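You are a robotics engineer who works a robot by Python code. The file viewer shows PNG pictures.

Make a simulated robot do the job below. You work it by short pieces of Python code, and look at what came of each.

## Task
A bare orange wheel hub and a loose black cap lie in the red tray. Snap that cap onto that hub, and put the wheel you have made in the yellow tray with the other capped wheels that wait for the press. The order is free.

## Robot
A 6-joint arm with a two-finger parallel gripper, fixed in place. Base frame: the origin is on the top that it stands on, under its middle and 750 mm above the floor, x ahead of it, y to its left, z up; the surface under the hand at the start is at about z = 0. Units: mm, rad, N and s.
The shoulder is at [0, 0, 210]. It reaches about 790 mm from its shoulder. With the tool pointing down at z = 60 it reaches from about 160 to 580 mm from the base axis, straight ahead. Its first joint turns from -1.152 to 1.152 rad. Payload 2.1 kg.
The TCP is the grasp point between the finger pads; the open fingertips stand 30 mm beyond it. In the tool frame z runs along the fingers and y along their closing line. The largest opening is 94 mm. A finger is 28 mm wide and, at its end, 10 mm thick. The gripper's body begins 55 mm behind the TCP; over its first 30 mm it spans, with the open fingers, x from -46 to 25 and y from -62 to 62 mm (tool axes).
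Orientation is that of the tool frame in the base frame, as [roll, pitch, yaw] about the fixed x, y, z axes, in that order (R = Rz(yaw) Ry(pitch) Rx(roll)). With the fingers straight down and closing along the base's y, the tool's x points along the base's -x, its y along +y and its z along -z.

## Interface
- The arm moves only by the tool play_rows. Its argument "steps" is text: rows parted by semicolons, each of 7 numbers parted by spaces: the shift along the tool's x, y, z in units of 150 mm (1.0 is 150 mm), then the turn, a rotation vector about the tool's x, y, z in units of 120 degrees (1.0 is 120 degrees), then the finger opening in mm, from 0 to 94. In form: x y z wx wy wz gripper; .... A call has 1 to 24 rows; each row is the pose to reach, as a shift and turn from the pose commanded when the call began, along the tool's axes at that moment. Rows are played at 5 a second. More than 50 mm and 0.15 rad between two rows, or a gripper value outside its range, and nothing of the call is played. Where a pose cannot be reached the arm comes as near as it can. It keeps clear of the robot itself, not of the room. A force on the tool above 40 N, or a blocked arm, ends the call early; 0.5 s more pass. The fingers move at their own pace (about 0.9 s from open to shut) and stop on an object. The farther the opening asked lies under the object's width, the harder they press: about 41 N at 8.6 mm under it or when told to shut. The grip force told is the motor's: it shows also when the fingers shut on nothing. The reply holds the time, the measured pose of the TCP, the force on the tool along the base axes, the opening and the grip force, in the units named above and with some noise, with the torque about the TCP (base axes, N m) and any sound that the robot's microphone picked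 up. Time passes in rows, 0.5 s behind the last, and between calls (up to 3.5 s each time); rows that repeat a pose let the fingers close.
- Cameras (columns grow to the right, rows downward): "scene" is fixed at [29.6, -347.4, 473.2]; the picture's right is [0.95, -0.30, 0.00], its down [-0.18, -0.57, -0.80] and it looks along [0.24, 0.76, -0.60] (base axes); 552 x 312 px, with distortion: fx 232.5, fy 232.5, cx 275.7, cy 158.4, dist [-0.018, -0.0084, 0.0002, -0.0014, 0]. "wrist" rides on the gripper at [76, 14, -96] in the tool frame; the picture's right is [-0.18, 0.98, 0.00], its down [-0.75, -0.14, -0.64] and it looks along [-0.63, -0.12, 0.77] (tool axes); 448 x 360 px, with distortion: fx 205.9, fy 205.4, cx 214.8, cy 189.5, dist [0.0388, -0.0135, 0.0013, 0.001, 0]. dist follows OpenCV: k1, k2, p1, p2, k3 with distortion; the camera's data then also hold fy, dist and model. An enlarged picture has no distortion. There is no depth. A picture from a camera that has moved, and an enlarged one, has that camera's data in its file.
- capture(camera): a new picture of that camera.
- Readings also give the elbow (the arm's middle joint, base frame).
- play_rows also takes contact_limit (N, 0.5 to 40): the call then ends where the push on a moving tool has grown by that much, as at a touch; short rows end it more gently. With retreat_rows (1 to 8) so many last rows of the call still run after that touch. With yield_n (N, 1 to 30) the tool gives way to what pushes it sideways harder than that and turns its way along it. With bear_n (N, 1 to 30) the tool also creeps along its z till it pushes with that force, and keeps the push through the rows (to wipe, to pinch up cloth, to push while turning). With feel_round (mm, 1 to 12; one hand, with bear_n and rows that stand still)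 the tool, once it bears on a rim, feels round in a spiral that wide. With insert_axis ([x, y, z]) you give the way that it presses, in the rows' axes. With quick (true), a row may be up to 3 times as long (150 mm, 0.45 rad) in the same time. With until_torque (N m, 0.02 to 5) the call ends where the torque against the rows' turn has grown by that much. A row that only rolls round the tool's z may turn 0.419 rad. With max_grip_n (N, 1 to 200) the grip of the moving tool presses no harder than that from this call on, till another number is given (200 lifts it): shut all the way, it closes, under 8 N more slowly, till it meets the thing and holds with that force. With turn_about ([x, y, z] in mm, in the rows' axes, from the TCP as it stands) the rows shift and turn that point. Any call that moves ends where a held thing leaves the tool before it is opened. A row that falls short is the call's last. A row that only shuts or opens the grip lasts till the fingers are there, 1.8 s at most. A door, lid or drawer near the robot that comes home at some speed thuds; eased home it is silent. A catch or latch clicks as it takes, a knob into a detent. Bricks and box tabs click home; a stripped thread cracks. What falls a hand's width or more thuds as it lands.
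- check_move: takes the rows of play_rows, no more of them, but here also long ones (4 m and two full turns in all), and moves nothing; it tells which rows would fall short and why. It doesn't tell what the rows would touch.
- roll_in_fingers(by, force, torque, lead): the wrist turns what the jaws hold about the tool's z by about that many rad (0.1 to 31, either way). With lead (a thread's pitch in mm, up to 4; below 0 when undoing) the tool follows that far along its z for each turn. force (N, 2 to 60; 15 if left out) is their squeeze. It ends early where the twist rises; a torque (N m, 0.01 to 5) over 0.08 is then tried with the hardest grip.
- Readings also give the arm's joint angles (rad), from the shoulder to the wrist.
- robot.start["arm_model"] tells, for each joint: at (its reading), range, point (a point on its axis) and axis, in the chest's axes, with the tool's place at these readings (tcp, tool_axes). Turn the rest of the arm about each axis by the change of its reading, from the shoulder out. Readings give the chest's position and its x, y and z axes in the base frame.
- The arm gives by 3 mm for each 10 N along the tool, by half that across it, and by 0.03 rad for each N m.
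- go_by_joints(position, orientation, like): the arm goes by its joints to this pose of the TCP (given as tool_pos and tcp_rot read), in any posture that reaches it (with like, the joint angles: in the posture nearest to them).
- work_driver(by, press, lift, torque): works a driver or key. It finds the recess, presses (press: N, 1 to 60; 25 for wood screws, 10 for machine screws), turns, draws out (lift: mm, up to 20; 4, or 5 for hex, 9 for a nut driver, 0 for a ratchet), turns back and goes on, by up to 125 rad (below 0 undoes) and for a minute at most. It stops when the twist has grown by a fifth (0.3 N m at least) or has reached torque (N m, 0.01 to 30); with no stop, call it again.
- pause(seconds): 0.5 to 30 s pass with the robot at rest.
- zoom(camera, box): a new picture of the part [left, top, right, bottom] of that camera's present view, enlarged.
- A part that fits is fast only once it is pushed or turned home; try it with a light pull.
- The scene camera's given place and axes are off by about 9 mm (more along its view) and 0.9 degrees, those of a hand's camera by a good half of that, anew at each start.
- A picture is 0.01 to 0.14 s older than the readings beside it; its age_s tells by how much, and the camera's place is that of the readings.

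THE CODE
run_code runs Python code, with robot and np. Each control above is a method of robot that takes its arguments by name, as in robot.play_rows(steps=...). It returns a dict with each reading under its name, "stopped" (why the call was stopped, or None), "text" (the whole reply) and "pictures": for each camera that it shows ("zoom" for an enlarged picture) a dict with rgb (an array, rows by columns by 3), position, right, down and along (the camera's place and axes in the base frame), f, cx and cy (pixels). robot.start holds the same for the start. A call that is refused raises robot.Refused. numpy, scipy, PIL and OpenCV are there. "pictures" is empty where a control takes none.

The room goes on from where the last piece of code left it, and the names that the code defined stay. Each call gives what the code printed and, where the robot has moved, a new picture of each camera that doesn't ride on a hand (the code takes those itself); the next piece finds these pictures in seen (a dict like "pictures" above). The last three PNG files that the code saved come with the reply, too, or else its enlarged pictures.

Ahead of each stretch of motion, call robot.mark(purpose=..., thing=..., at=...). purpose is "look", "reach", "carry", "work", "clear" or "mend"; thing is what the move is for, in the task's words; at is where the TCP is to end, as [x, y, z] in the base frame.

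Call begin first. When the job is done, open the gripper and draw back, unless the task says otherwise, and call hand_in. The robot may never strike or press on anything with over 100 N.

Request:
begin()

```text
The code runs in /workdir/runs/start0.
time: 0.0
tool_pos: [321.8, -33.8, 256.2]
tcp_rot: [3.141, 0.0, 3.141]
ft_force: [-0.7, 0.6, 0.6]
moment: [0.01, 0.04, -0.03]
gripper_width: 93.9
finger_force: 0.0
joint angles: [0.105, -0.11, 0.0, 1.597, 0.0, 1.571, -0.105]
elbow: [-26.6, 0.6, 458.3]
chest position: [-0.2, 0.3, 210.0]
chest axes: [[1.0, 0.0, 0.0], [0.0, 1.0, 0.0], [0.0, 0.0, 1.0]]
at 0 s; pictures: scene
```

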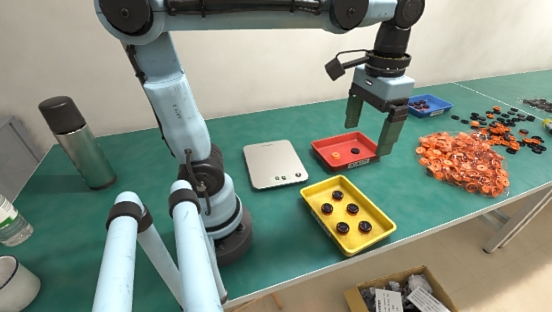

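```python
print(robot.start.keys())
print(robot.start['text'])
print(robot.start['arm_model'])
from PIL import Image
def save(p,name,scale=1):
    im=Image.fromarray(p['rgb'].astype(np.uint8))
    if scale!=1: im=im.resize((int(im.width*scale),int(im.height*scale)),Image.LANCZOS)
    im.save(name)
def info(p):
    print({k:(v if k!='rgb' else v.shape) for k,v in p.items()})
z1=robot.zoom(camera='scene',box=[305,120,395,180]); info(z1['pictures']['zoom']); save(z1['pictures']['zoom'],'z1.png')
z2=robot.zoom(camera='scene',box=[290,165,410,265]); info(z2['pictures']['zoom']); save(z2['pictures']['zoom'],'z2.png')
w=robot.capture(camera='wrist'); info(w['pictures']['wrist']); save(w['pictures']['wrist'],'w.png',2)
```

```text
dict_keys(['stopped', 'text', 'time', 'tool_pos', 'tcp_rot', 'ft_force', 'moment', 'gripper_width', 'finger_force', 'joint angles', 'elbow', 'chest position', 'chest axes', 'pictures', 'arm_model'])
time: 0.0
tool_pos: [321.8, -33.8, 256.2]
tcp_rot: [3.141, 0.0, 3.141]
ft_force: [-0.7, 0.6, 0.6]
moment: [0.01, 0.04, -0.03]
gripper_width: 93.9
finger_force: 0.0
joint angles: [0.105, -0.11, 0.0, 1.597, 0.0, 1.571, -0.105]
elbow: [-26.6, 0.6, 458.3]
chest position: [-0.2, 0.3, 210.0]
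chest axes: [[1.0, 0.0, 0.0], [0.0, 1.0, 0.0], [0.0, 0.0, 1.0]]
{'at': [0.10402, -0.11013, 0.0, 1.59767, -0.00017, 1.57062, -0.10402], 'range': [[-1.11701, 1.11701], [-0.90757, 1.46608], [0.0, 0.0], [0.48869, 2.9147], [-2.86234, 2.86234], [-2.00713, 2.00713], [-3.00197, 3.00197]], 'point': [[0.0, 0.0, -110.0], [0.0, 0.0, 0.0], [-8.2, 0.9, 74.6], [-27.3, 2.9, 248.5], [221.2, -23.1, 241.8], [320.7, -33.5, 241.8], [320.7, -33.5, 180.8]], 'axis': [[0.0, 0.0, -1.0], [0.0, 0.0, 0.0], [0.0, 0.0, 0.0], [0.0, 0.0, 0.0], [0.9946, -0.1039, 0.0], [0.1039, 0.9946, -0.0002], [0.0002, -0.0002, -1.0]], 'slides': [False, False, False, False, False, False, False], 'tcp': [320.7, -33.5, 45.8], 'tool_axes': [[-1.0, 0.0001, -0.0002], [0.0001, 1.0, -0.0002], [0.0002, -0.0002, -1.0]]}
{'position': array([  29.6, -347.4,  473.2]), 'right': array([ 0.9524, -0.3049,  0.    ]), 'down': array([-0.1834, -0.5729, -0.7989]), 'along': array([ 0.2436,  0.7608, -0.6015]), 'f': 1209.8, 'cx': -113.5, 'cy': 201.5, 'age_s': 0.103, 'rgb': (315, 552, 3)}
{'position': array([  29.6, -347.4,  473.2]), 'right': array([ 0.9524, -0.3049,  0.    ]), 'down': array([-0.1834, -0.5729, -0.7989]), 'along': array([ 0.2436,  0.7608, -0.6015]), 'f': 720.3, 'cx': 42.3, 'cy': -20.6, 'age_s': 0.103, 'rgb': (315, 552, 3)}
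{'position': array([244. , -19. , 350.7]), 'right': array([ 1.840e-01,  9.829e-01, -9.000e-04]), 'down': array([ 0.754 , -0.1406,  0.6418]), 'along': array([ 0.6307, -0.1187, -0.767 ]), 'f': 205.9, 'cx': 214.8, 'cy': 189.5, 'fy': 205.4, 'dist': array([ 0.0388, -0.0135,  0.0013,  0.001 ,  0.    ]), 'model': 'radial', 'age_s': 0.086, 'rgb': (360, 448, 3)}
at 0 s; pictures: z1.png, z2.png, w.png
```

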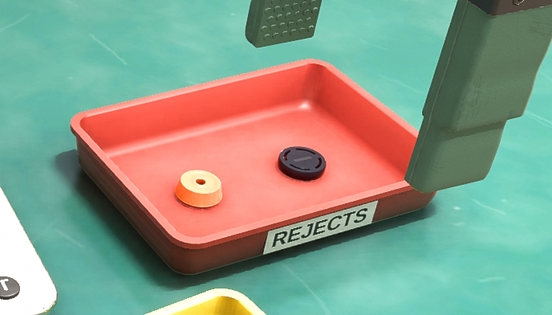

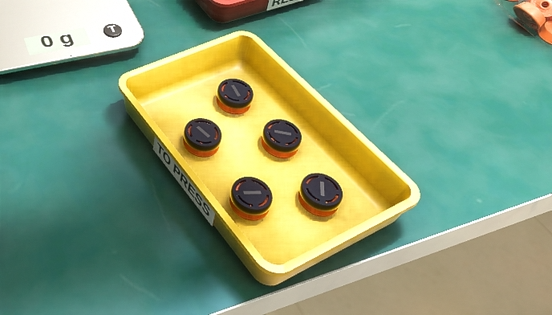

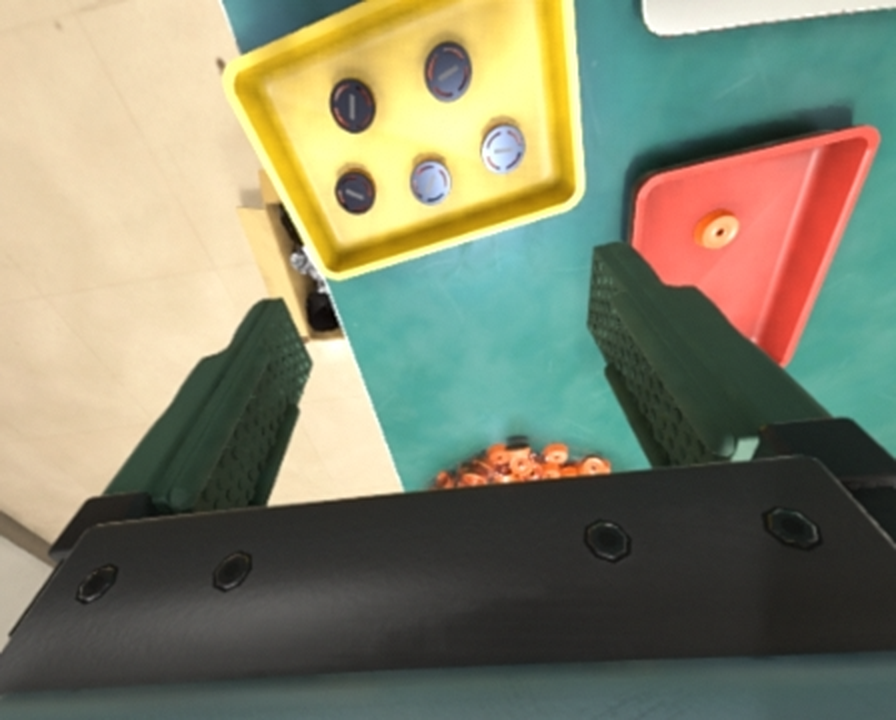

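```python
def Z(cam,box,name,scale=2):
    z=robot.zoom(camera=cam,box=box)['pictures']['zoom']; info(z); save(z,name,scale); return z
zh=Z('scene',[325,142,365,164],'z1.png')
zw=Z('scene',[332,216,378,240],'z2.png')
zwh=Z('wrist',[335,95,385,135],'z3.png')
```

```text
{'position': array([  29.6, -347.4,  473.2]), 'right': array([ 0.9524, -0.3049,  0.    ]), 'down': array([-0.1834, -0.5729, -0.7989]), 'along': array([ 0.2436,  0.7608, -0.6015]), 'f': 3180.3, 'cx': -676.0, 'cy': 231.4, 'age_s': 0.103, 'rgb': (315, 552, 3)}
{'position': array([  29.6, -347.4,  473.2]), 'right': array([ 0.9524, -0.3049,  0.    ]), 'down': array([-0.1834, -0.5729, -0.7989]), 'along': array([ 0.2436,  0.7608, -0.6015]), 'f': 2746.8, 'cx': -667.6, 'cy': -669.8, 'age_s': 0.103, 'rgb': (315, 552, 3)}
{'position': array([244. , -19. , 350.7]), 'right': array([ 1.840e-01,  9.829e-01, -9.000e-04]), 'down': array([ 0.754 , -0.1406,  0.6418]), 'along': array([ 0.6307, -0.1187, -0.767 ]), 'f': 1859.1, 'cx': -1060.3, 'cy': 842.5, 'age_s': 0.086, 'rgb': (358, 448, 3)}
at 0 s; pictures: z1.png, z2.png, z3.png
```

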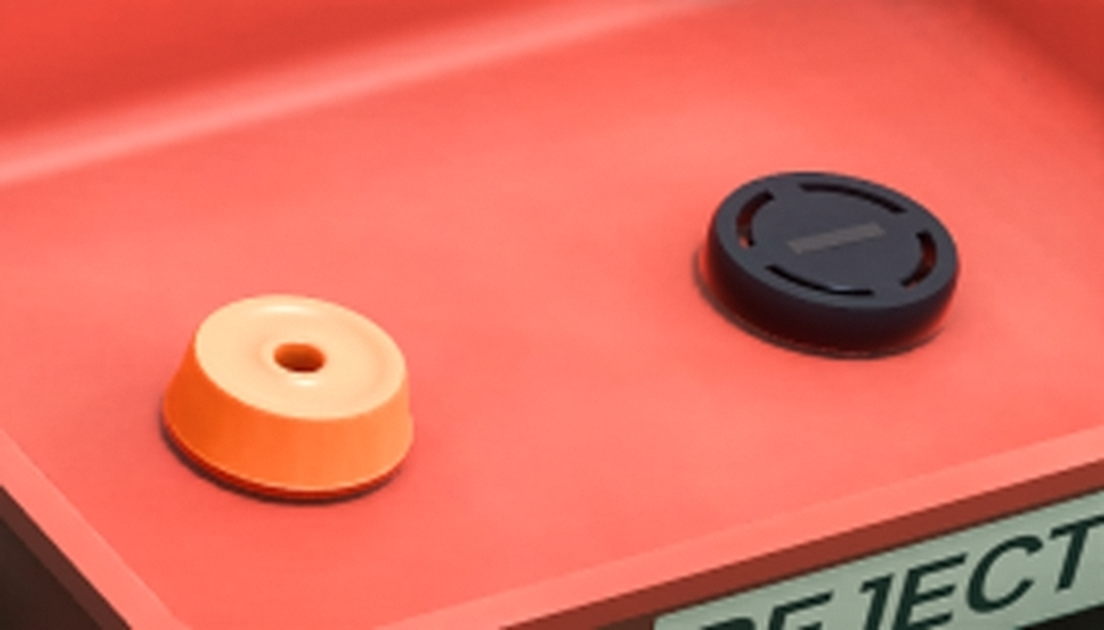

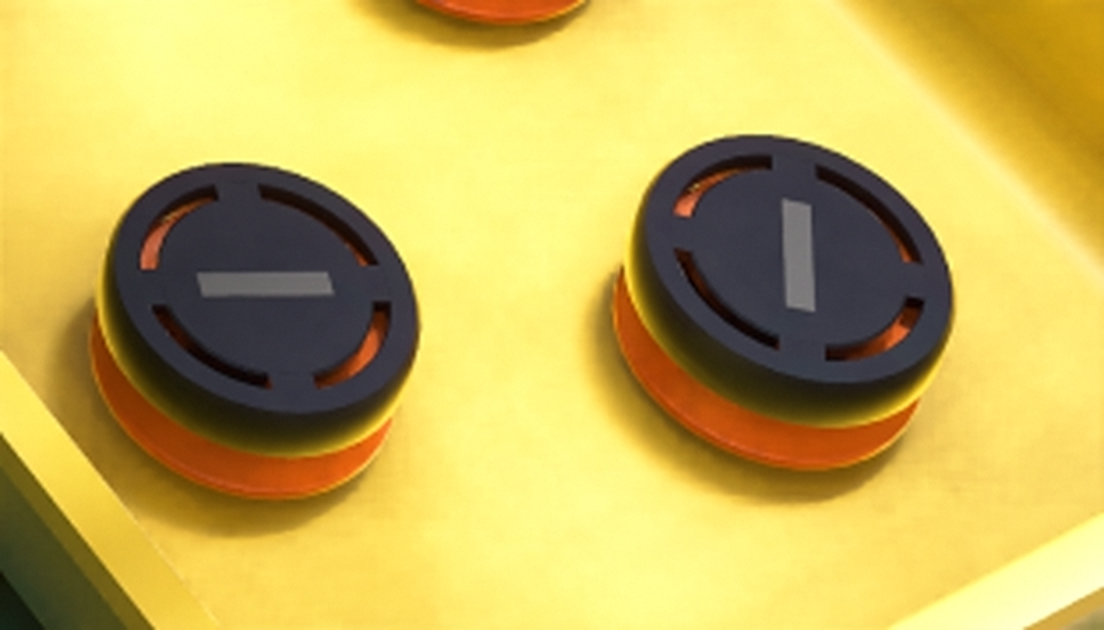

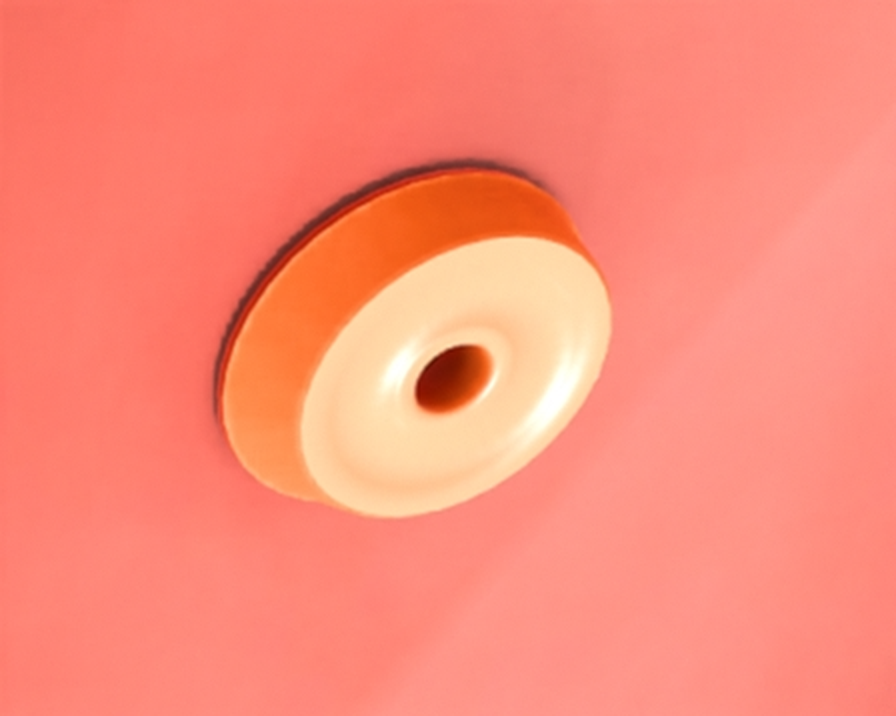

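```python
import cv2
from scipy.spatial.transform import Rotation as Rot
def ray(p,u,v):
    if 'dist' in p and p['dist'] is not None:
        K=np.array([[p['f'],0,p['cx']],[0,p.get('fy',p['f']),p['cy']],[0,0,1.]])
        x,y=cv2.undistortPoints(np.array([[[u,v]]],float),K,np.array(p['dist'],float))[0,0]
    else:
        x=(u-p['cx'])/p['f'];y=(v-p['cy'])/p['f']
    d=x*np.array(p['right'])+y*np.array(p['down'])+np.array(p['along'])
    return np.array(p['position'],float),d/np.linalg.norm(d)
def onz(p,u,v,z):
    o,d=ray(p,u,v); return o+d*(z-o[2])/d[2]
def tri(rays):
    A=np.zeros((3,3));b=np.zeros(3)
    for o,d in rays:
        M=np.eye(3)-np.outer(d,d);A+=M;b+=M@o
    X=np.linalg.solve(A,b)
    return X,[np.linalg.norm(np.cross(X-o,d)) for o,d in rays]
def proj(p,X):
    X=np.atleast_2d(X)-np.array(p['position'])
    c=np.stack([X@p['right'],X@p['down'],X@p['along']],1)
    if 'dist' in p and p['dist'] is not None:
        K=np.array([[p['f'],0,p['cx']],[0,p.get('fy',p['f']),p['cy']],[0,0,1.]])
        return cv2.projectPoints(c,np.zeros(3),np.zeros(3),K,np.array(p['dist'],float))[0][:,0]
    return np.stack([p['cx']+p['f']*c[:,0]/c[:,2],p['cy']+p['f']*c[:,1]/c[:,2]],1)
np.set_printoptions(precision=2,suppress=True)
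print('hub',tri([ray(zh,149.5,178.3),ray(zwh,227.3,188.8)]))
for z in (5,10,15):
    print(z,'hub scene',onz(zh,149.5,178.3,z),'wrist',onz(zwh,227.3,188.8,z),'cap',onz(zh,418,119.5,z))
w0=w['pictures']['wrist']; sy=z2['pictures']['zoom']; sr=z1['pictures']['zoom']
for a,b in [((235,91),(503,149)),((202,132),(448,71)),((282,134),(431,182)),((251,193),(352,105)),((321,189),(355,193))]:
    print(tri([ray(sy,*a),ray(w0,b[0]/2-.25,b[1]/2-.25)]))
print('red rim',[onz(sr,*a,30) for a in [(68,119),(318,56),(180,250)]])
print('yellow rim',[onz(sy,*a,30) for a in [(117,78),(248,29),(423,195),(268,287)]])
zw2=Z('wrist',[155,10,275,115],'z1.png')
zs2=Z('scene',[315,185,378,240],'z2.png')
```

```text
hub (array([407.68, 182.93,  22.18]), [np.float64(0.6874490650903723), np.float64(0.6874490650903268)])
5 hub scene [422.74 202.84   5.  ] wrist [415.59 193.82   5.  ] cap [501.3  204.65   5.  ]
10 hub scene [418.54 196.97  10.  ] wrist [413.1  190.74  10.  ] cap [496.26 198.75  10.  ]
15 hub scene [414.35 191.09  15.  ] wrist [410.62 187.66  15.  ] cap [491.22 192.86  15.  ]
(array([316.72,  17.54,  26.32]), [np.float64(2.665931624509863), np.float64(2.6659316245098026)])
(array([267.9 , -13.87,  26.08]), [np.float64(3.475284901328946), np.float64(3.4752849013288762)])
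(array([328.8 , -35.5 ,  25.07]), [np.float64(2.943565595676187), np.float64(2.943565595676218)])
(array([273.92, -78.22,  26.69]), [np.float64(3.655178490483251), np.float64(3.655178490483307)])
(array([325.37, -92.  ,  27.25]), [np.float64(2.8887535457616913), np.float64(2.888753545761739)])
red rim [array([352.86, 263.6 ,  30.  ]), array([560.43, 284.8 ,  30.  ]), array([356.51, 117.02,  30.  ])]
yellow rim [array([227.41,  58.33,  30.  ]), array([369.13,  80.79,  30.  ]), array([ 394.48, -121.66,   30.  ]), array([ 247.61, -149.65,   30.  ])]
{'position': array([244. , -19. , 350.7]), 'right': array([ 0.18,  0.98, -0.  ]), 'down': array([ 0.75, -0.14,  0.64]), 'along': array([ 0.63, -0.12, -0.77]), 'f': 719.4, 'cx': 223.5, 'cy': 617.7, 'age_s': 0.086, 'rgb': (358, 448, 3)}
{'position': array([  29.6, -347.4,  473.2]), 'right': array([ 0.95, -0.3 ,  0.  ]), 'down': array([-0.18, -0.57, -0.8 ]), 'along': array([ 0.24,  0.76, -0.6 ]), 'f': 1315.2, 'cx': -127.3, 'cy': -150.8, 'age_s': 0.103, 'rgb': (315, 552, 3)}
at 0 s; pictures: z1.png, z2.png
```

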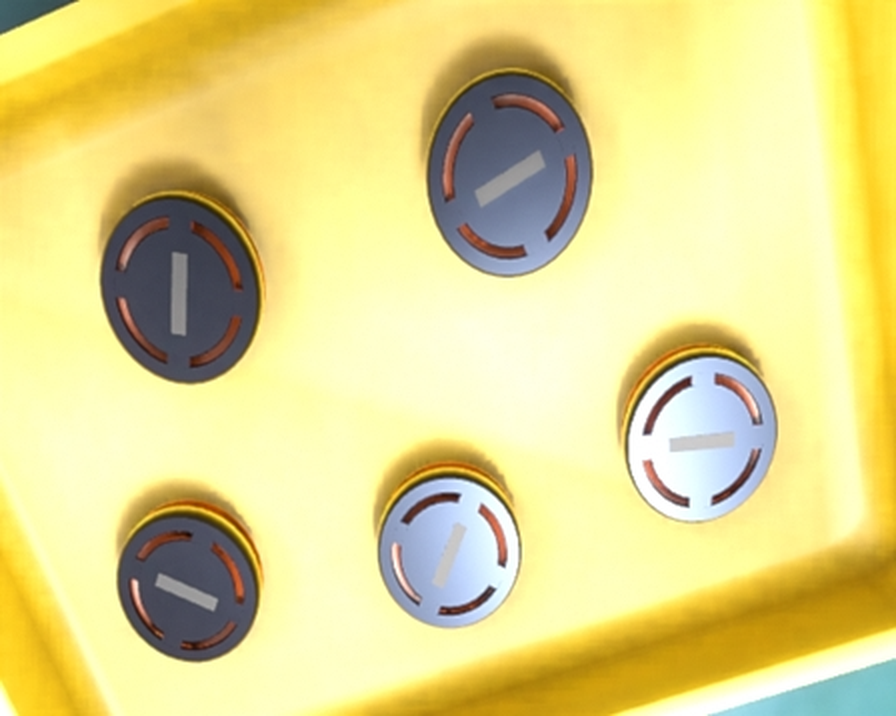

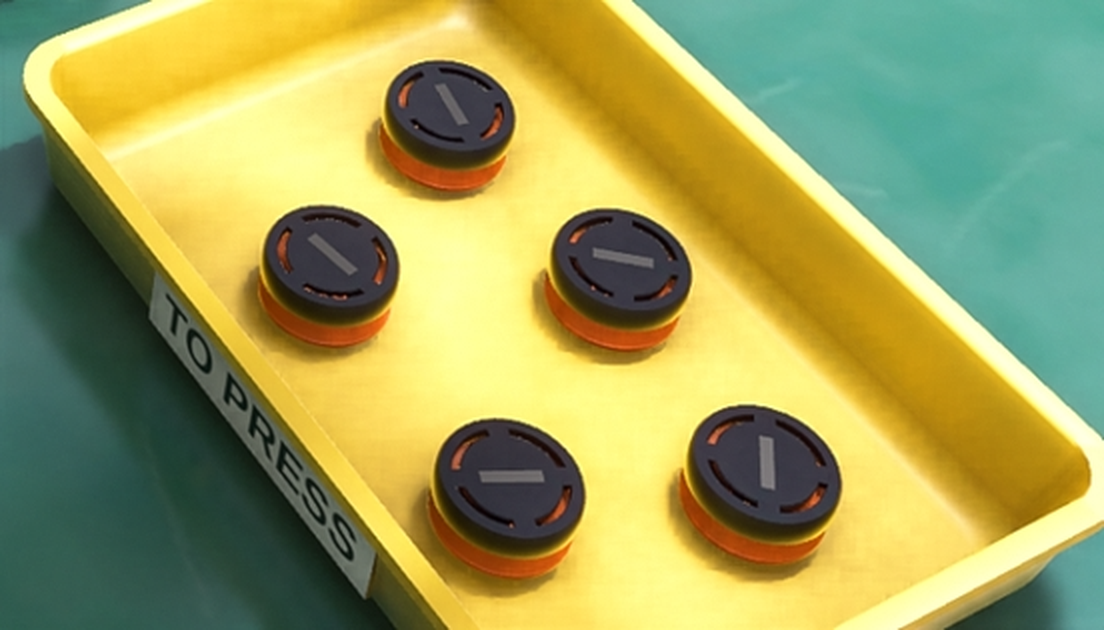

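```python
np.set_printoptions(precision=3,suppress=True)
for i in range(3):
    r=robot.capture(camera='wrist'); print(r['text']); info(r['pictures']['wrist'])
zfl=Z('wrist',[105,135,185,205],'z1.png')
zfr=Z('wrist',[275,110,355,180],'z2.png')
zyt=Z('wrist',[100,0,300,150],'z3.png')
```

```text
taken
{'position': array([244. , -19. , 350.7]), 'right': array([ 0.184,  0.983, -0.001]), 'down': array([ 0.754, -0.141,  0.642]), 'along': array([ 0.631, -0.119, -0.767]), 'f': 205.9, 'cx': 214.8, 'cy': 189.5, 'fy': 205.4, 'dist': array([ 0.039, -0.013,  0.001,  0.001,  0.   ]), 'model': 'radial', 'age_s': 0.086, 'rgb': (360, 448, 3)}
taken
{'position': array([244. , -19. , 350.7]), 'right': array([ 0.184,  0.983, -0.001]), 'down': array([ 0.754, -0.141,  0.642]), 'along': array([ 0.631, -0.119, -0.767]), 'f': 205.9, 'cx': 214.8, 'cy': 189.5, 'fy': 205.4, 'dist': array([ 0.039, -0.013,  0.001,  0.001,  0.   ]), 'model': 'radial', 'age_s': 0.086, 'rgb': (360, 448, 3)}
taken
{'position': array([244. , -19. , 350.7]), 'right': array([ 0.184,  0.983, -0.001]), 'down': array([ 0.754, -0.141,  0.642]), 'along': array([ 0.631, -0.119, -0.767]), 'f': 205.9, 'cx': 214.8, 'cy': 189.5, 'fy': 205.4, 'dist': array([ 0.039, -0.013,  0.001,  0.001,  0.   ]), 'model': 'radial', 'age_s': 0.086, 'rgb': (360, 448, 3)}
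{'position': array([244. , -19. , 350.7]), 'right': array([ 0.184,  0.983, -0.001]), 'down': array([ 0.754, -0.141,  0.642]), 'along': array([ 0.631, -0.119, -0.767]), 'f': 1053.5, 'cx': 578.7, 'cy': 278.9, 'age_s': 0.086, 'rgb': (358, 448, 3)}
{'position': array([244. , -19. , 350.7]), 'right': array([ 0.184,  0.983, -0.001]), 'down': array([ 0.754, -0.141,  0.642]), 'along': array([ 0.631, -0.119, -0.767]), 'f': 1059.8, 'cx': -284.7, 'cy': 407.3, 'age_s': 0.086, 'rgb': (358, 448, 3)}
{'position': array([244. , -19. , 350.7]), 'right': array([ 0.184,  0.983, -0.001]), 'down': array([ 0.754, -0.141,  0.642]), 'along': array([ 0.631, -0.119, -0.767]), 'f': 465.4, 'cx': 256.9, 'cy': 422.1, 'age_s': 0.086, 'rgb': (358, 448, 3)}
at 0 s; pictures: z1.png, z2.png, z3.png
```

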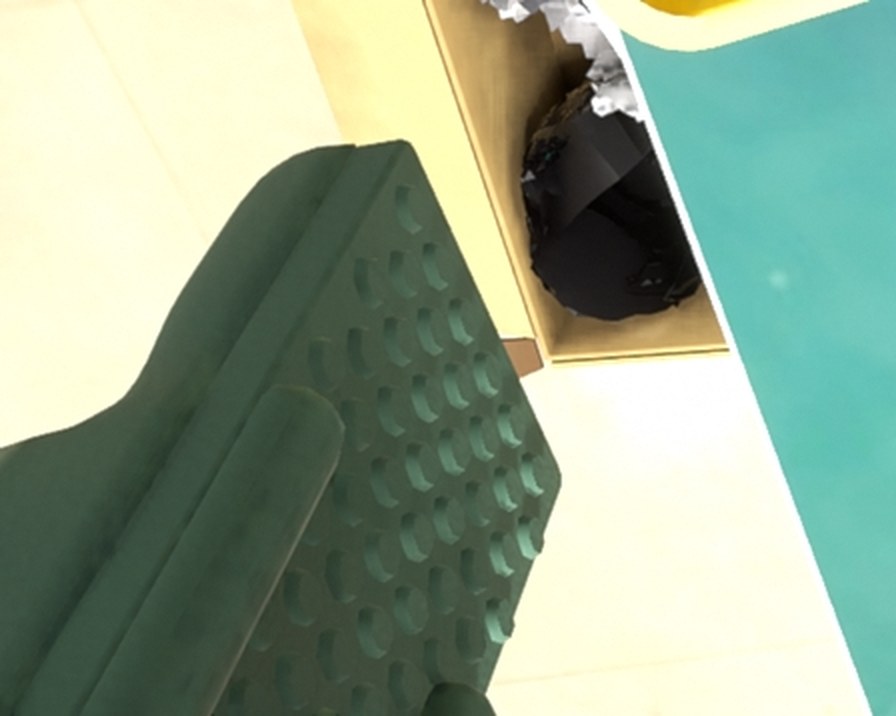

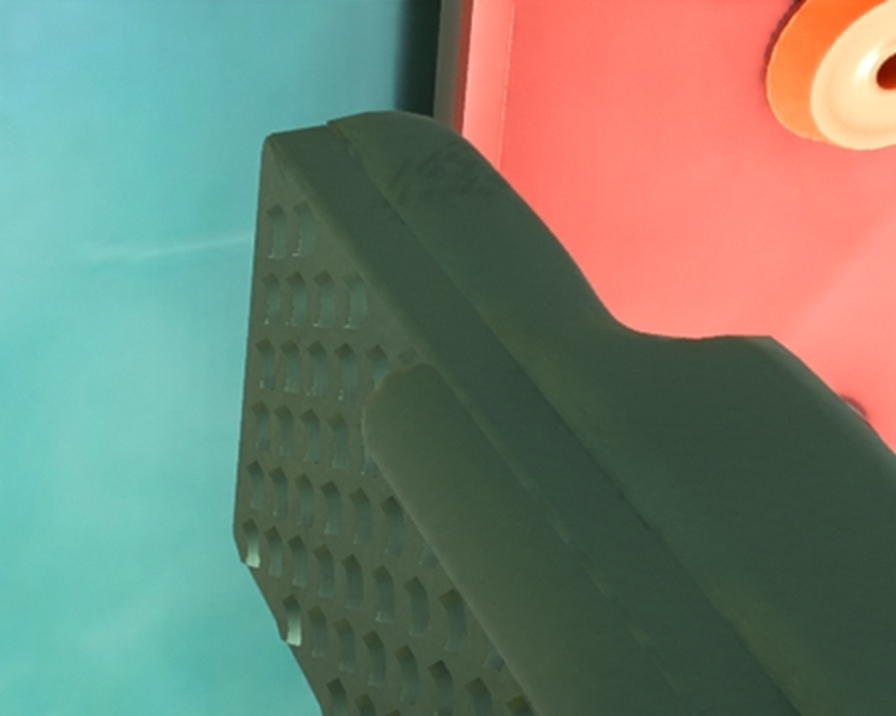

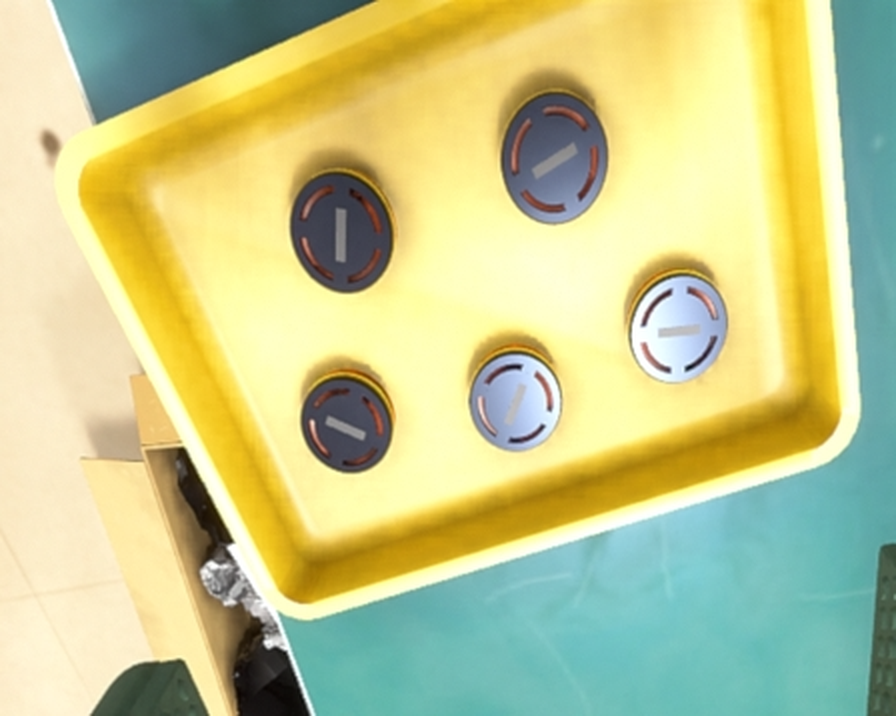

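```python
def Rof(rpy): return Rot.from_euler('xyz',rpy).as_matrix()
S=robot.start
P0=np.array(S['tool_pos']);R0=Rof(S['tcp_rot'])
def intool(p,u,v,P,R,z=30):
    o,d=ray(p,u,v);o=R.T@(o-P);d=R.T@d
    return o+d*(z-o[2])/d[2]
for p,uv in [(zfl,(408,139)),(zfl,(563,482)),(zfr,(263,135)),(zfr,(232,535))]:
    print(intool(p,uv[0]/2-.25,uv[1]/2-.25,P0,R0))
print(R0.T@(w0['position']-P0))
RD=np.diag([-1.,1,-1])
def Ryaw(a): return Rot.from_euler('z',a).as_matrix()@RD
cmd={'P':P0.copy(),'R':RD.copy(),'g':94.}
def rows_from(poses):
    out=[]
    for P,R,g in poses:
        s=cmd['R'].T@(np.array(P)-cmd['P'])/150
        wv=Rot.from_matrix(cmd['R'].T@R).as_rotvec()/np.radians(120)
        out.append(' '.join('%.5f'%x for x in [*s,*wv])+' %.1f'%g)
    return '; '.join(out)
def path(P,R=None,g=None,n=8,via=None,ease=True):
    R=cmd['R'] if R is None else R; g=cmd['g'] if g is None else g
    rv=Rot.from_matrix(cmd['R'].T@R).as_rotvec()
    pts=[cmd['P']]+([np.array(v,float) for v in via] if via else [])+[np.array(P,float)]
    out=[]
    for i in range(1,n+1):
        t=i/n
        s=(1-np.cos(np.pi*t))/2 if ease else t
        q=list(pts)
        while len(q)>1: q=[a+(b-a)*s for a,b in zip(q[:-1],q[1:])]
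        out.append((q[0],cmd['R']@Rot.from_rotvec(rv*s).as_matrix(),cmd['g']+(g-cmd['g'])*s))
    return out
log=[]
def play(poses,**kw):
    r=robot.play_rows(steps=rows_from(poses),**kw)
    print(r['text']); log.append(r)
    if r['stopped']:
        print('STOPPED',r['stopped']); cmd['P']=np.array(r['tool_pos']); cmd['g']=poses[-1][2]
    else:
        cmd['P'],cmd['R'],cmd['g']=np.array(poses[-1][0],float),poses[-1][1],poses[-1][2]
    return r
print(robot.check_move(steps=rows_from(path([445,160,135],g=56,n=10)))['text'])
print(robot.check_move(steps=rows_from([([495,195,32],RD,56)]))['text'])
```

```text
[ 19.969 -46.567  30.   ]
[ -9.153 -46.866  30.   ]
[18.88  54.694 30.   ]
[-9.891 54.411 30.   ]
[ 77.809  14.81  -94.491]
every row is in reach
every row is in reach
at 0 s; pictures: scene
```

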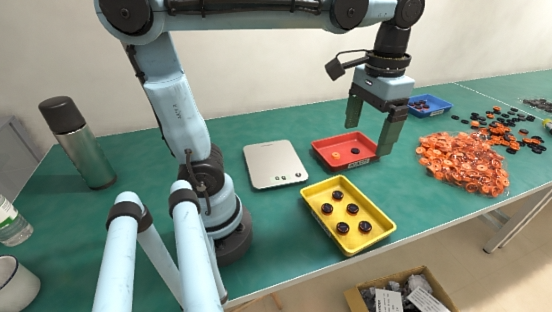

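```python
robot.mark(purpose='reach',thing='loose black cap',at=[495,195,33])
r1=play(path([462,183,122],g=56,n=11,via=[[415,110,215]]))
w1=robot.capture(camera='wrist')['pictures']['wrist']; info(w1); save(w1,'w.png',2)
print(proj(w1,[[411,187,15],[495,195,10]]))
```

```text
time: 2.8
tool_pos: [461.9, 181.8, 122.9]
tcp_rot: [-3.141, 0.003, 3.137]
ft_force: [0.1, 0.0, 0.1]
moment: [0.02, 0.01, -0.01]
gripper_width: 56.0
finger_force: 0.0
joint angles: [-0.377, 0.693, 0.0, 1.911, -0.003, 1.569, 0.382]
elbow: [146.2, 58.4, 401.4]
joints allow a turn about the tool's z of: [2.618, -3.316]
chest position: [-0.2, 0.3, 210.0]
chest axes: [[1.0, 0.0, 0.0], [0.0, 1.0, 0.0], [0.0, 0.0, 1.0]]
{'position': array([383.1, 197.7, 218. ]), 'right': array([ 0.189,  0.982, -0.002]), 'down': array([ 0.752, -0.143,  0.643]), 'along': array([ 0.632, -0.123, -0.765]), 'f': 205.9, 'cx': 214.8, 'cy': 189.5, 'fy': 205.4, 'dist': array([ 0.039, -0.013,  0.001,  0.001,  0.   ]), 'model': 'radial', 'age_s': 0.089, 'rgb': (360, 448, 3)}
[[209.004  60.832]
 [231.648 145.487]]
at 3 s; pictures: scene, w.png
```

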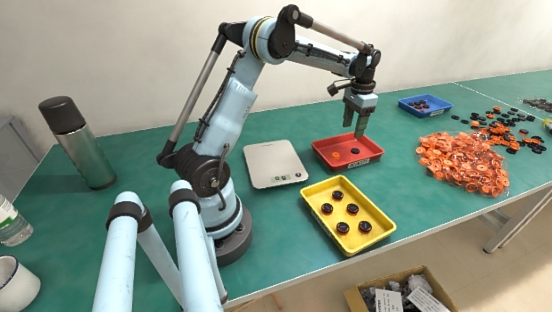

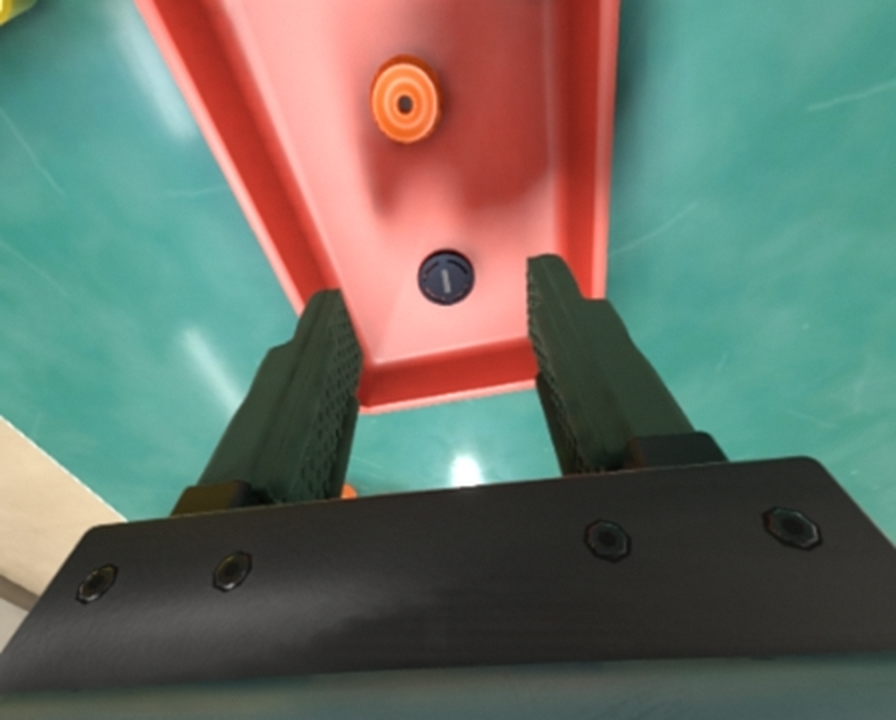

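```python
h1=Z('wrist',[172,22,236,78],'z1.png')
c1=Z('wrist',[198,118,248,160],'z2.png')
f1=Z('wrist',[150,115,290,200],'z3.png')
```

```text
{'position': array([383.1, 197.7, 218. ]), 'right': array([ 0.189,  0.982, -0.002]), 'down': array([ 0.752, -0.143,  0.643]), 'along': array([ 0.632, -0.123, -0.765]), 'f': 1357.3, 'cx': 294.8, 'cy': 1088.9, 'age_s': 0.089, 'rgb': (358, 448, 3)}
{'position': array([383.1, 197.7, 218. ]), 'right': array([ 0.189,  0.982, -0.002]), 'down': array([ 0.752, -0.143,  0.643]), 'along': array([ 0.632, -0.123, -0.765]), 'f': 1759.3, 'cx': 154.1, 'cy': 610.5, 'age_s': 0.089, 'rgb': (358, 448, 3)}
{'position': array([383.1, 197.7, 218. ]), 'right': array([ 0.189,  0.982, -0.002]), 'down': array([ 0.752, -0.143,  0.643]), 'along': array([ 0.632, -0.123, -0.765]), 'f': 662.0, 'cx': 207.7, 'cy': 281.8, 'age_s': 0.089, 'rgb': (358, 448, 3)}
at 3 s; pictures: z1.png, z2.png, z3.png
```

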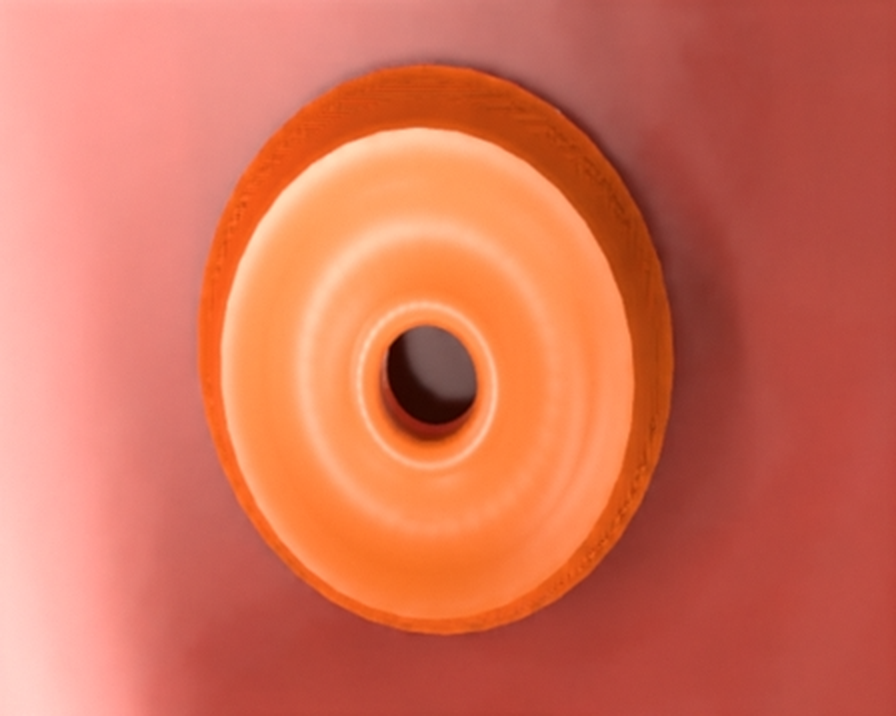

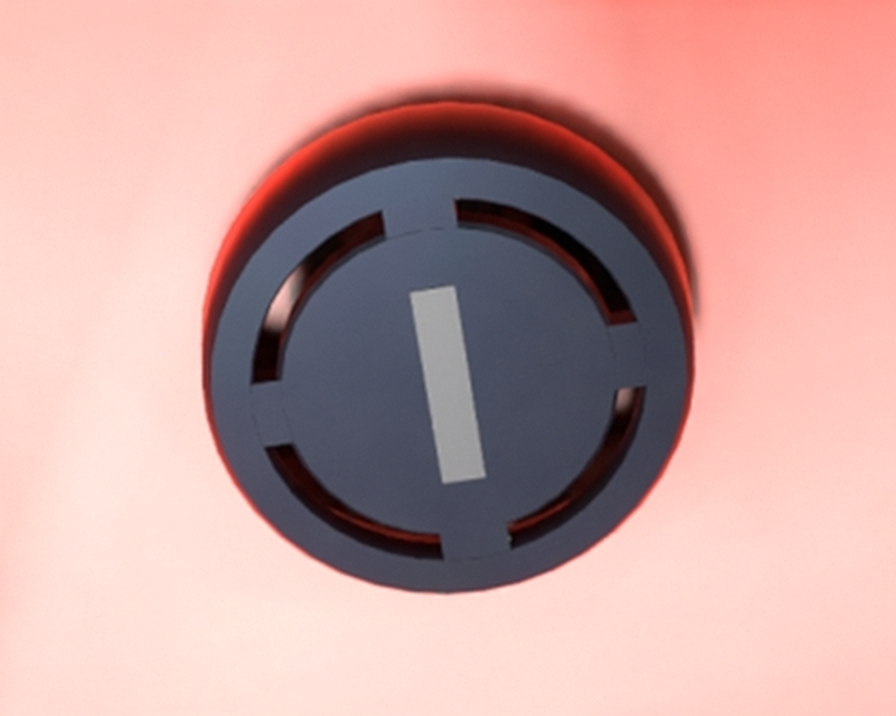

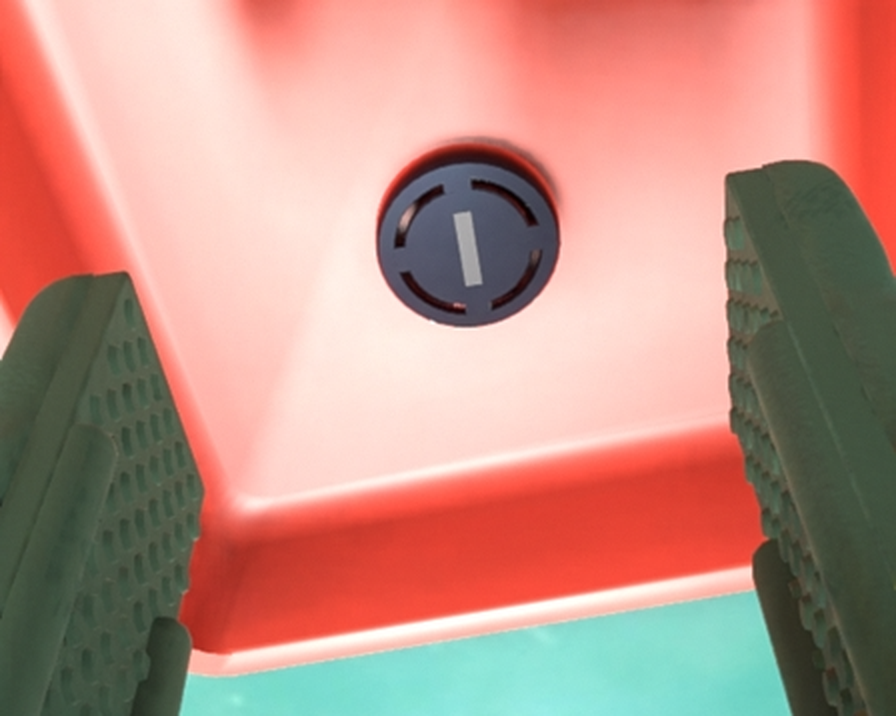

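```python
s1=Z('scene',[335,105,375,142],'z1.png')
f1l=Z('wrist',[145,135,205,195],'z2.png')
f1r=Z('wrist',[240,118,300,178],'z3.png')
```

```text
{'position': array([  29.6, -347.4,  473.2]), 'right': array([ 0.952, -0.305,  0.   ]), 'down': array([-0.183, -0.573, -0.799]), 'along': array([ 0.244,  0.761, -0.602]), 'f': 1960.1, 'cx': -396.2, 'cy': 452.7, 'age_s': 0.106, 'rgb': (315, 552, 3)}
{'position': array([383.1, 197.7, 218. ]), 'right': array([ 0.189,  0.982, -0.002]), 'down': array([ 0.752, -0.143,  0.643]), 'along': array([ 0.632, -0.123, -0.765]), 'f': 1229.0, 'cx': 460.6, 'cy': 325.4, 'age_s': 0.089, 'rgb': (358, 448, 3)}
{'position': array([383.1, 197.7, 218. ]), 'right': array([ 0.189,  0.982, -0.002]), 'down': array([ 0.752, -0.143,  0.643]), 'along': array([ 0.632, -0.123, -0.765]), 'f': 1232.5, 'cx': -104.3, 'cy': 427.2, 'age_s': 0.089, 'rgb': (358, 448, 3)}
at 3 s; pictures: z1.png, z2.png, z3.png
```

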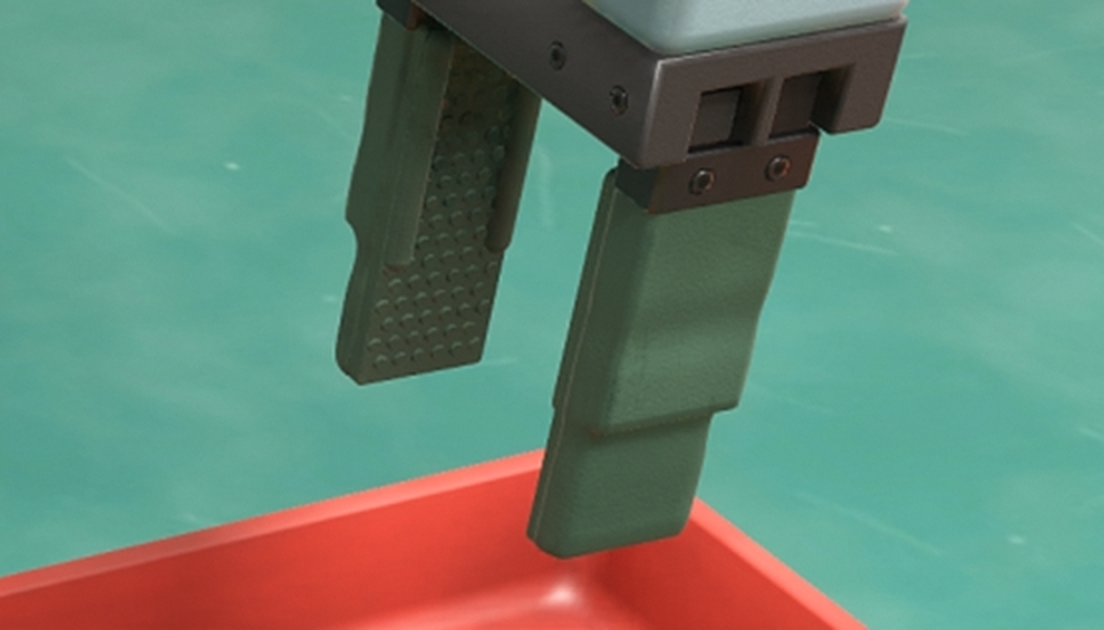

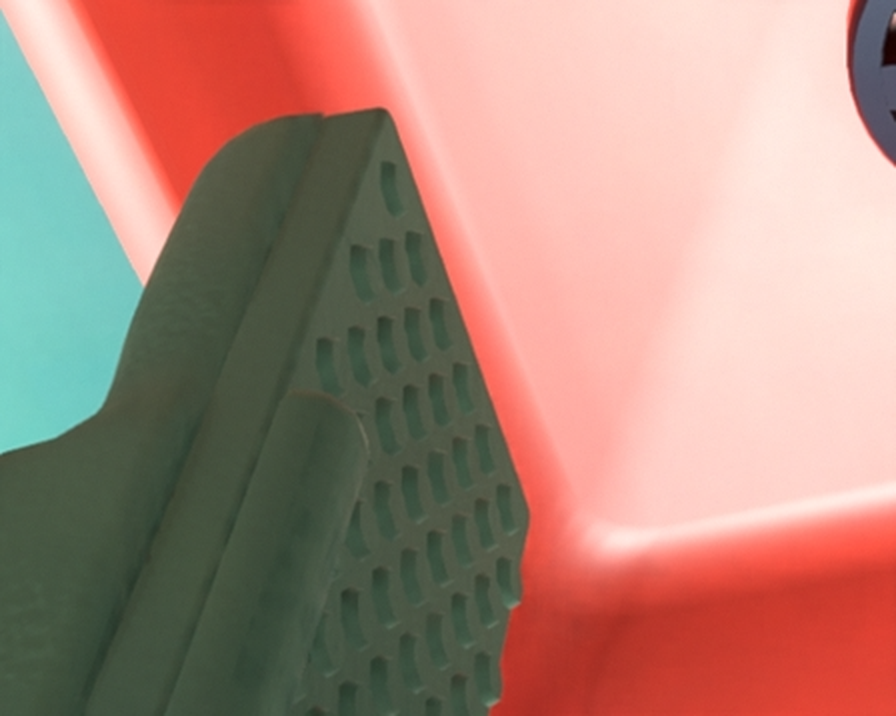

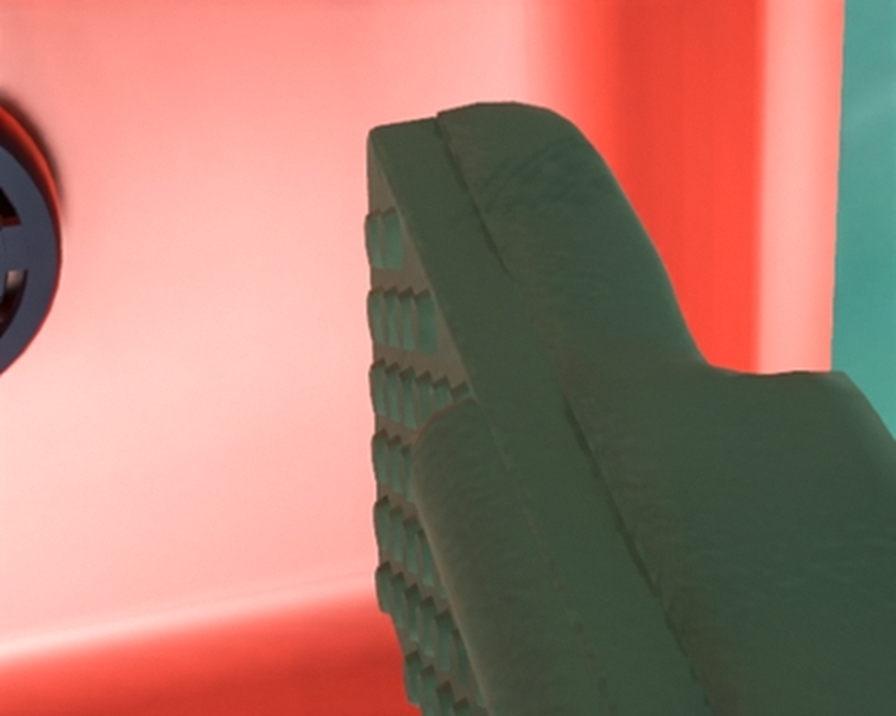

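```python
from scipy.optimize import least_squares
def camR(p):
    M=np.stack([p['right'],p['down'],p['along']],1);U,_,V=np.linalg.svd(M);return U@V
poses=[(S,w0),(r1,w1)]
for r,p in poses:
    R=Rof(r['tcp_rot']);print(R.T@(p['position']-np.array(r['tool_pos'])),Rot.from_matrix(R.T@camR(p)).as_rotvec())
H=lambda u,v:(u/2-.25,v/2-.25)
# obs: (cam, pose idx, picture, uv, name, sigma px)
obs=[('s',0,zh,H(299,356.5),'hub',1),('s',0,zh,H(836,239),'cap',1),('w',0,zwh,H(455,378),'hub',1),
('w',1,h1,H(428,383),'hub',1),('w',1,c1,H(448,385),'cap',1)]
for i,(a,b) in enumerate([((452,104),(702,442)),((332,255),(510,179)),((624,259),(449,556)),((512,477),(179,294)),((767,462),(186,592))]):
    obs+=[('s',0,zs2,H(*a),'w%d'%i,1),('w',0,zw2,H(*b),'w%d'%i,.7)]
# finger corners: (sx,sy)
obs+=[('w',0,zfl,H(408,139),(1,-1),2),('w',0,zfl,H(563,482),(-1,-1),2),('w',0,zfr,H(263,135),(1,1),2),('w',0,zfr,H(232,535),(-1,1),2),
('w',1,f1l,H(388,106),(1,-1),2),('w',1,f1l,H(530,517),(-1,-1),2),('w',1,f1r,H(368,127),(1,1),2),
('s',1,s1,H(360,386),(1,1),1.5),('s',1,s1,H(481,361),(-1,1),1.5),('s',1,s1,H(526,538),(1,-1),1.5),
('s',0,sr,(256,47.5),(1,1),1.5),('s',0,sr,(313,36),(-1,1),1.5)]
names=['hub','cap']+['w%d'%i for i in range(5)]
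init={'hub':[405,182,15],'cap':[488,190,10],'w0':[317,17,20],'w1':[268,-14,20],'w2':[329,-35,20],'w3':[274,-78,20],'w4':[325,-92,20]}
def BA(extra=None,verbose=True):
    tc=np.mean([Rof(r['tcp_rot']).T@(p['position']-np.array(r['tool_pos'])) for r,p in poses],0)
    Rc=Rot.from_matrix([Rof(r['tcp_rot']).T@camR(p) for r,p in poses]).mean().as_matrix()
    n=len(poses)
    def unpack(x):
        d={'tc':tc+x[0:3],'Rc':Rc@Rot.from_rotvec(x[3:6]).as_matrix(),'ts':zh['position']+x[6:9],'Rs':camR(zh)@Rot.from_rotvec(x[9:12]).as_matrix(),'fg':x[12:15]}
        d['T']=[]
        for i,(r,p) in enumerate(poses):
            e=x[15+6*i:21+6*i];R=camR(p)@Rc.T;P=.5*(p['position']-R@tc)+.5*np.array(r['tool_pos'])
            d['T'].append((P+e[:3],R@Rot.from_rotvec(e[3:]).as_matrix()))
        for j,nm in enumerate(names): d[nm]=x[15+6*n+3*j:18+6*n+3*j]
        return d
    def res(x):
        d=unpack(x);o=[]
        for c,i,p,uv,nm,sg in obs:
            P,R=d['T'][i]
            if isinstance(nm,tuple):
                g=poses[i][0]['gripper_width'];X=P+R@np.array([nm[0]*d['fg'][0],nm[1]*(g/2+d['fg'][1]),d['fg'][2]])
            else: X=d[nm]
            q=d['Rs'].T@(X-d['ts']) if c=='s' else d['Rc'].T@(R.T@(X-P)-d['tc'])
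            o+=[(p['cx']+p['f']*q[0]/q[2]-uv[0])/sg,(p['cy']+p['f']*q[1]/q[2]-uv[1])/sg]
        o+=list(x[0:3]/5)+list(x[3:6]/.008)+list(x[6:9]/8)+list(x[9:12]/.012)+[(x[12]-13.7)/.7,(x[13]-.5)/.7,(x[14]-30)/.5]
        for i in range(n): o+=list(x[15+6*i:18+6*i]/.5)+list(x[18+6*i:21+6*i]/.002)
        for i in range(1,5): o.append((d['w%d'%i][2]-d['w0'][2])/.2)
        if extra: o+=extra(d)
        return np.array(o)
    x0=np.concatenate([np.zeros(12),[13.7,.5,30],np.zeros(6*n)]+[init[k] for k in names])
    s=least_squares(res,x0,x_scale='jac');d=unpack(s.x)
    sd=np.sqrt(np.diag(np.linalg.inv(s.jac.T@s.jac)))
    if verbose:
        print('cost',2*s.cost,'n',len(s.fun)-len(s.x));print('wrist',s.x[:6],sd[:6],'scene',s.x[6:12],'fg',d['fg'])
        for j,nm in enumerate(names): print(nm,d[nm],sd[15+6*n+3*j:18+6*n+3*j])
        print(np.round(s.fun[:2*len(obs)],1)); print(s.x[15:15+6*n].reshape(-1,6))
    return d
D=BA()
```

```text
[ 77.809  14.81  -94.491] [-0.504 -0.61   1.675]
[ 78.587  15.481 -95.345] [-0.503 -0.609  1.676]
cost 15.48082978752982 n 37
wrist [-9.754 -5.211  7.522  0.001  0.004 -0.009] [0.606 0.526 0.99  0.004 0.003 0.002] scene [ 0.613 -0.097  7.702 -0.014  0.005  0.015] fg [13.618  0.757 29.955]
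hub [413.186 177.924  15.394] [0.787 0.615 1.035]
cap [492.676 182.071  11.348] [0.808 0.672 1.087]
w0 [323.887  14.066  19.329] [0.883 0.655 2.238]
w1 [274.95  -17.62   19.322] [0.958 0.701 2.243]
w2 [336.065 -39.703  19.313] [0.973 0.745 2.239]
w3 [281.473 -82.08   19.318] [1.032 0.984 2.25 ]
w4 [333.375 -96.167  19.348] [1.054 1.075 2.247]
[-0.3 -0.   0.3 -0.1 -0.  -0.1 -0.1  0.2  0.  -0.1 -0.3  0.3  0.1  0.2
  0.2 -0.1 -0.  -0.1 -0.  -0.3 -0.1 -0.  -0.2 -0.2 -0.1  0.1  0.2  0.2
  0.2 -0.1  0.1  0.1 -0.1 -0.4  0.1 -0.3  0.2  0.4 -0.   0.2  0.1 -0.
 -0.2  0.  -0.4  0.2  0.2  0.7  0.3 -0.2 -0.  -0.3  0.2 -0.1]
[[-0.12  -0.059 -0.169  0.     0.    -0.   ]
 [ 0.118  0.059  0.139 -0.    -0.    -0.   ]]
at 3 s; pictures: none, as the robot has not moved
```

```python
def cor(p,i=None,T=None):
    q=dict(p)
    if i is None and T is None: t,R=D['ts'],D['Rs']
    else:
        P,Rt=D['T'][i] if T is None else T; t,R=P+Rt@D['tc'],Rt@D['Rc']
    q.update(position=t,right=R[:,0],down=R[:,1],along=R[:,2]);return q
def circ(c,r,n=72):
    a=np.linspace(0,2*np.pi,n,endpoint=False);return np.array(c)+r*np.stack([np.cos(a),np.sin(a),0*a],1)
def overlay(p,sets,name,scale=2):
    im=cv2.resize(p['rgb'].astype(np.uint8),None,fx=scale,fy=scale,interpolation=cv2.INTER_CUBIC)
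    for X,col in sets:
        for u,v in proj(p,X):
            if abs(u)<1e4 and abs(v)<1e4: cv2.circle(im,(int(round((u+.5)*scale-.5)),int(round((v+.5)*scale-.5))),1,col,-1)
    Image.fromarray(im).save(name)
def fitcirc(c,sets,z0):
    def f(x): return [np.linalg.norm(onz(p,*H(*uv),x[1])[:2]-c[:2])-x[0] for p,pts in sets for uv in pts]
    s=least_squares(f,[14,z0]);return s.x,np.round(s.fun,2)
print('hub top',fitcirc(D['hub'],[(cor(h1,1),[(420,127),(221,375),(634,390),(432,619)]),(cor(zwh,0),[(301,430),(520,237),(611,322),(390,517)]),(cor(zh),[(195,345),(280,295),(407,370),(320,420)])],15))
print('hub wide',fitcirc(D['hub'],[(cor(h1,1),[(430,65),(199,350),(673,360),(440,634)]),(cor(zwh,0),[(224,405),(480,170)]),(cor(zh),[(166,410),(310,490),(413,435)])],4))
print('hub foot',fitcirc(D['hub'],[(cor(zwh,0),[(470,164),(300,241)]),(cor(zh),[(310,498),(230,482)])],4))
print('cap top',fitcirc(D['cap'],[(cor(c1,1),[(445,157),(211,380),(685,375),(448,593)]),(cor(zh),[(810,171),(958,255),(860,307),(711,228)])],11))
for rr in (14.5,15): print('cap foot z',rr,[least_squares(lambda z:np.linalg.norm(onz(p,*H(*uv),z[0])[:2]-D['cap'][:2])-rr,[3]).x for p,uv in [(cor(c1,1),(448,100)),(cor(zh),(850,352))]])
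hx,hy,hz=D['hub'];cx,cy,cz=D['cap']
sets=[(circ([hx,hy,hz],12.6),(0,0,255)),(circ([hx,hy,3],15),(0,255,0)),(circ([cx,cy,cz],15),(0,255,255)),(circ([cx,cy,3],15),(0,255,0))]
overlay(cor(zh),sets,'z1.png');overlay(cor(c1,1),sets,'z2.png');overlay(cor(zwh,0),sets,'z3.png')
```

```text
hub top (array([12.535, 15.405]), array([-0.18, -0.08, -0.09, -0.01,  0.04, -0.27, -0.06,  0.18, -0.19,
        0.08,  0.35,  0.23]))
hub wide (array([14.916,  6.433]), array([-0.08, -0.12,  0.04,  0.09,  0.04,  0.12, -0.22,  0.02,  0.12]))
hub foot (array([15.142,  5.432]), array([ 0.08, -0.14,  0.08, -0.02]))
cap top (array([14.688, 11.392]), array([-0.07, -0.1 , -0.14, -0.16,  0.04, -0.05, -0.16,  0.63]))
cap foot z 14.5 [array([2.691]), array([4.425])]
cap foot z 15 [array([3.908]), array([4.791])]
at 3 s; pictures: z1.png, z2.png, z3.png
```

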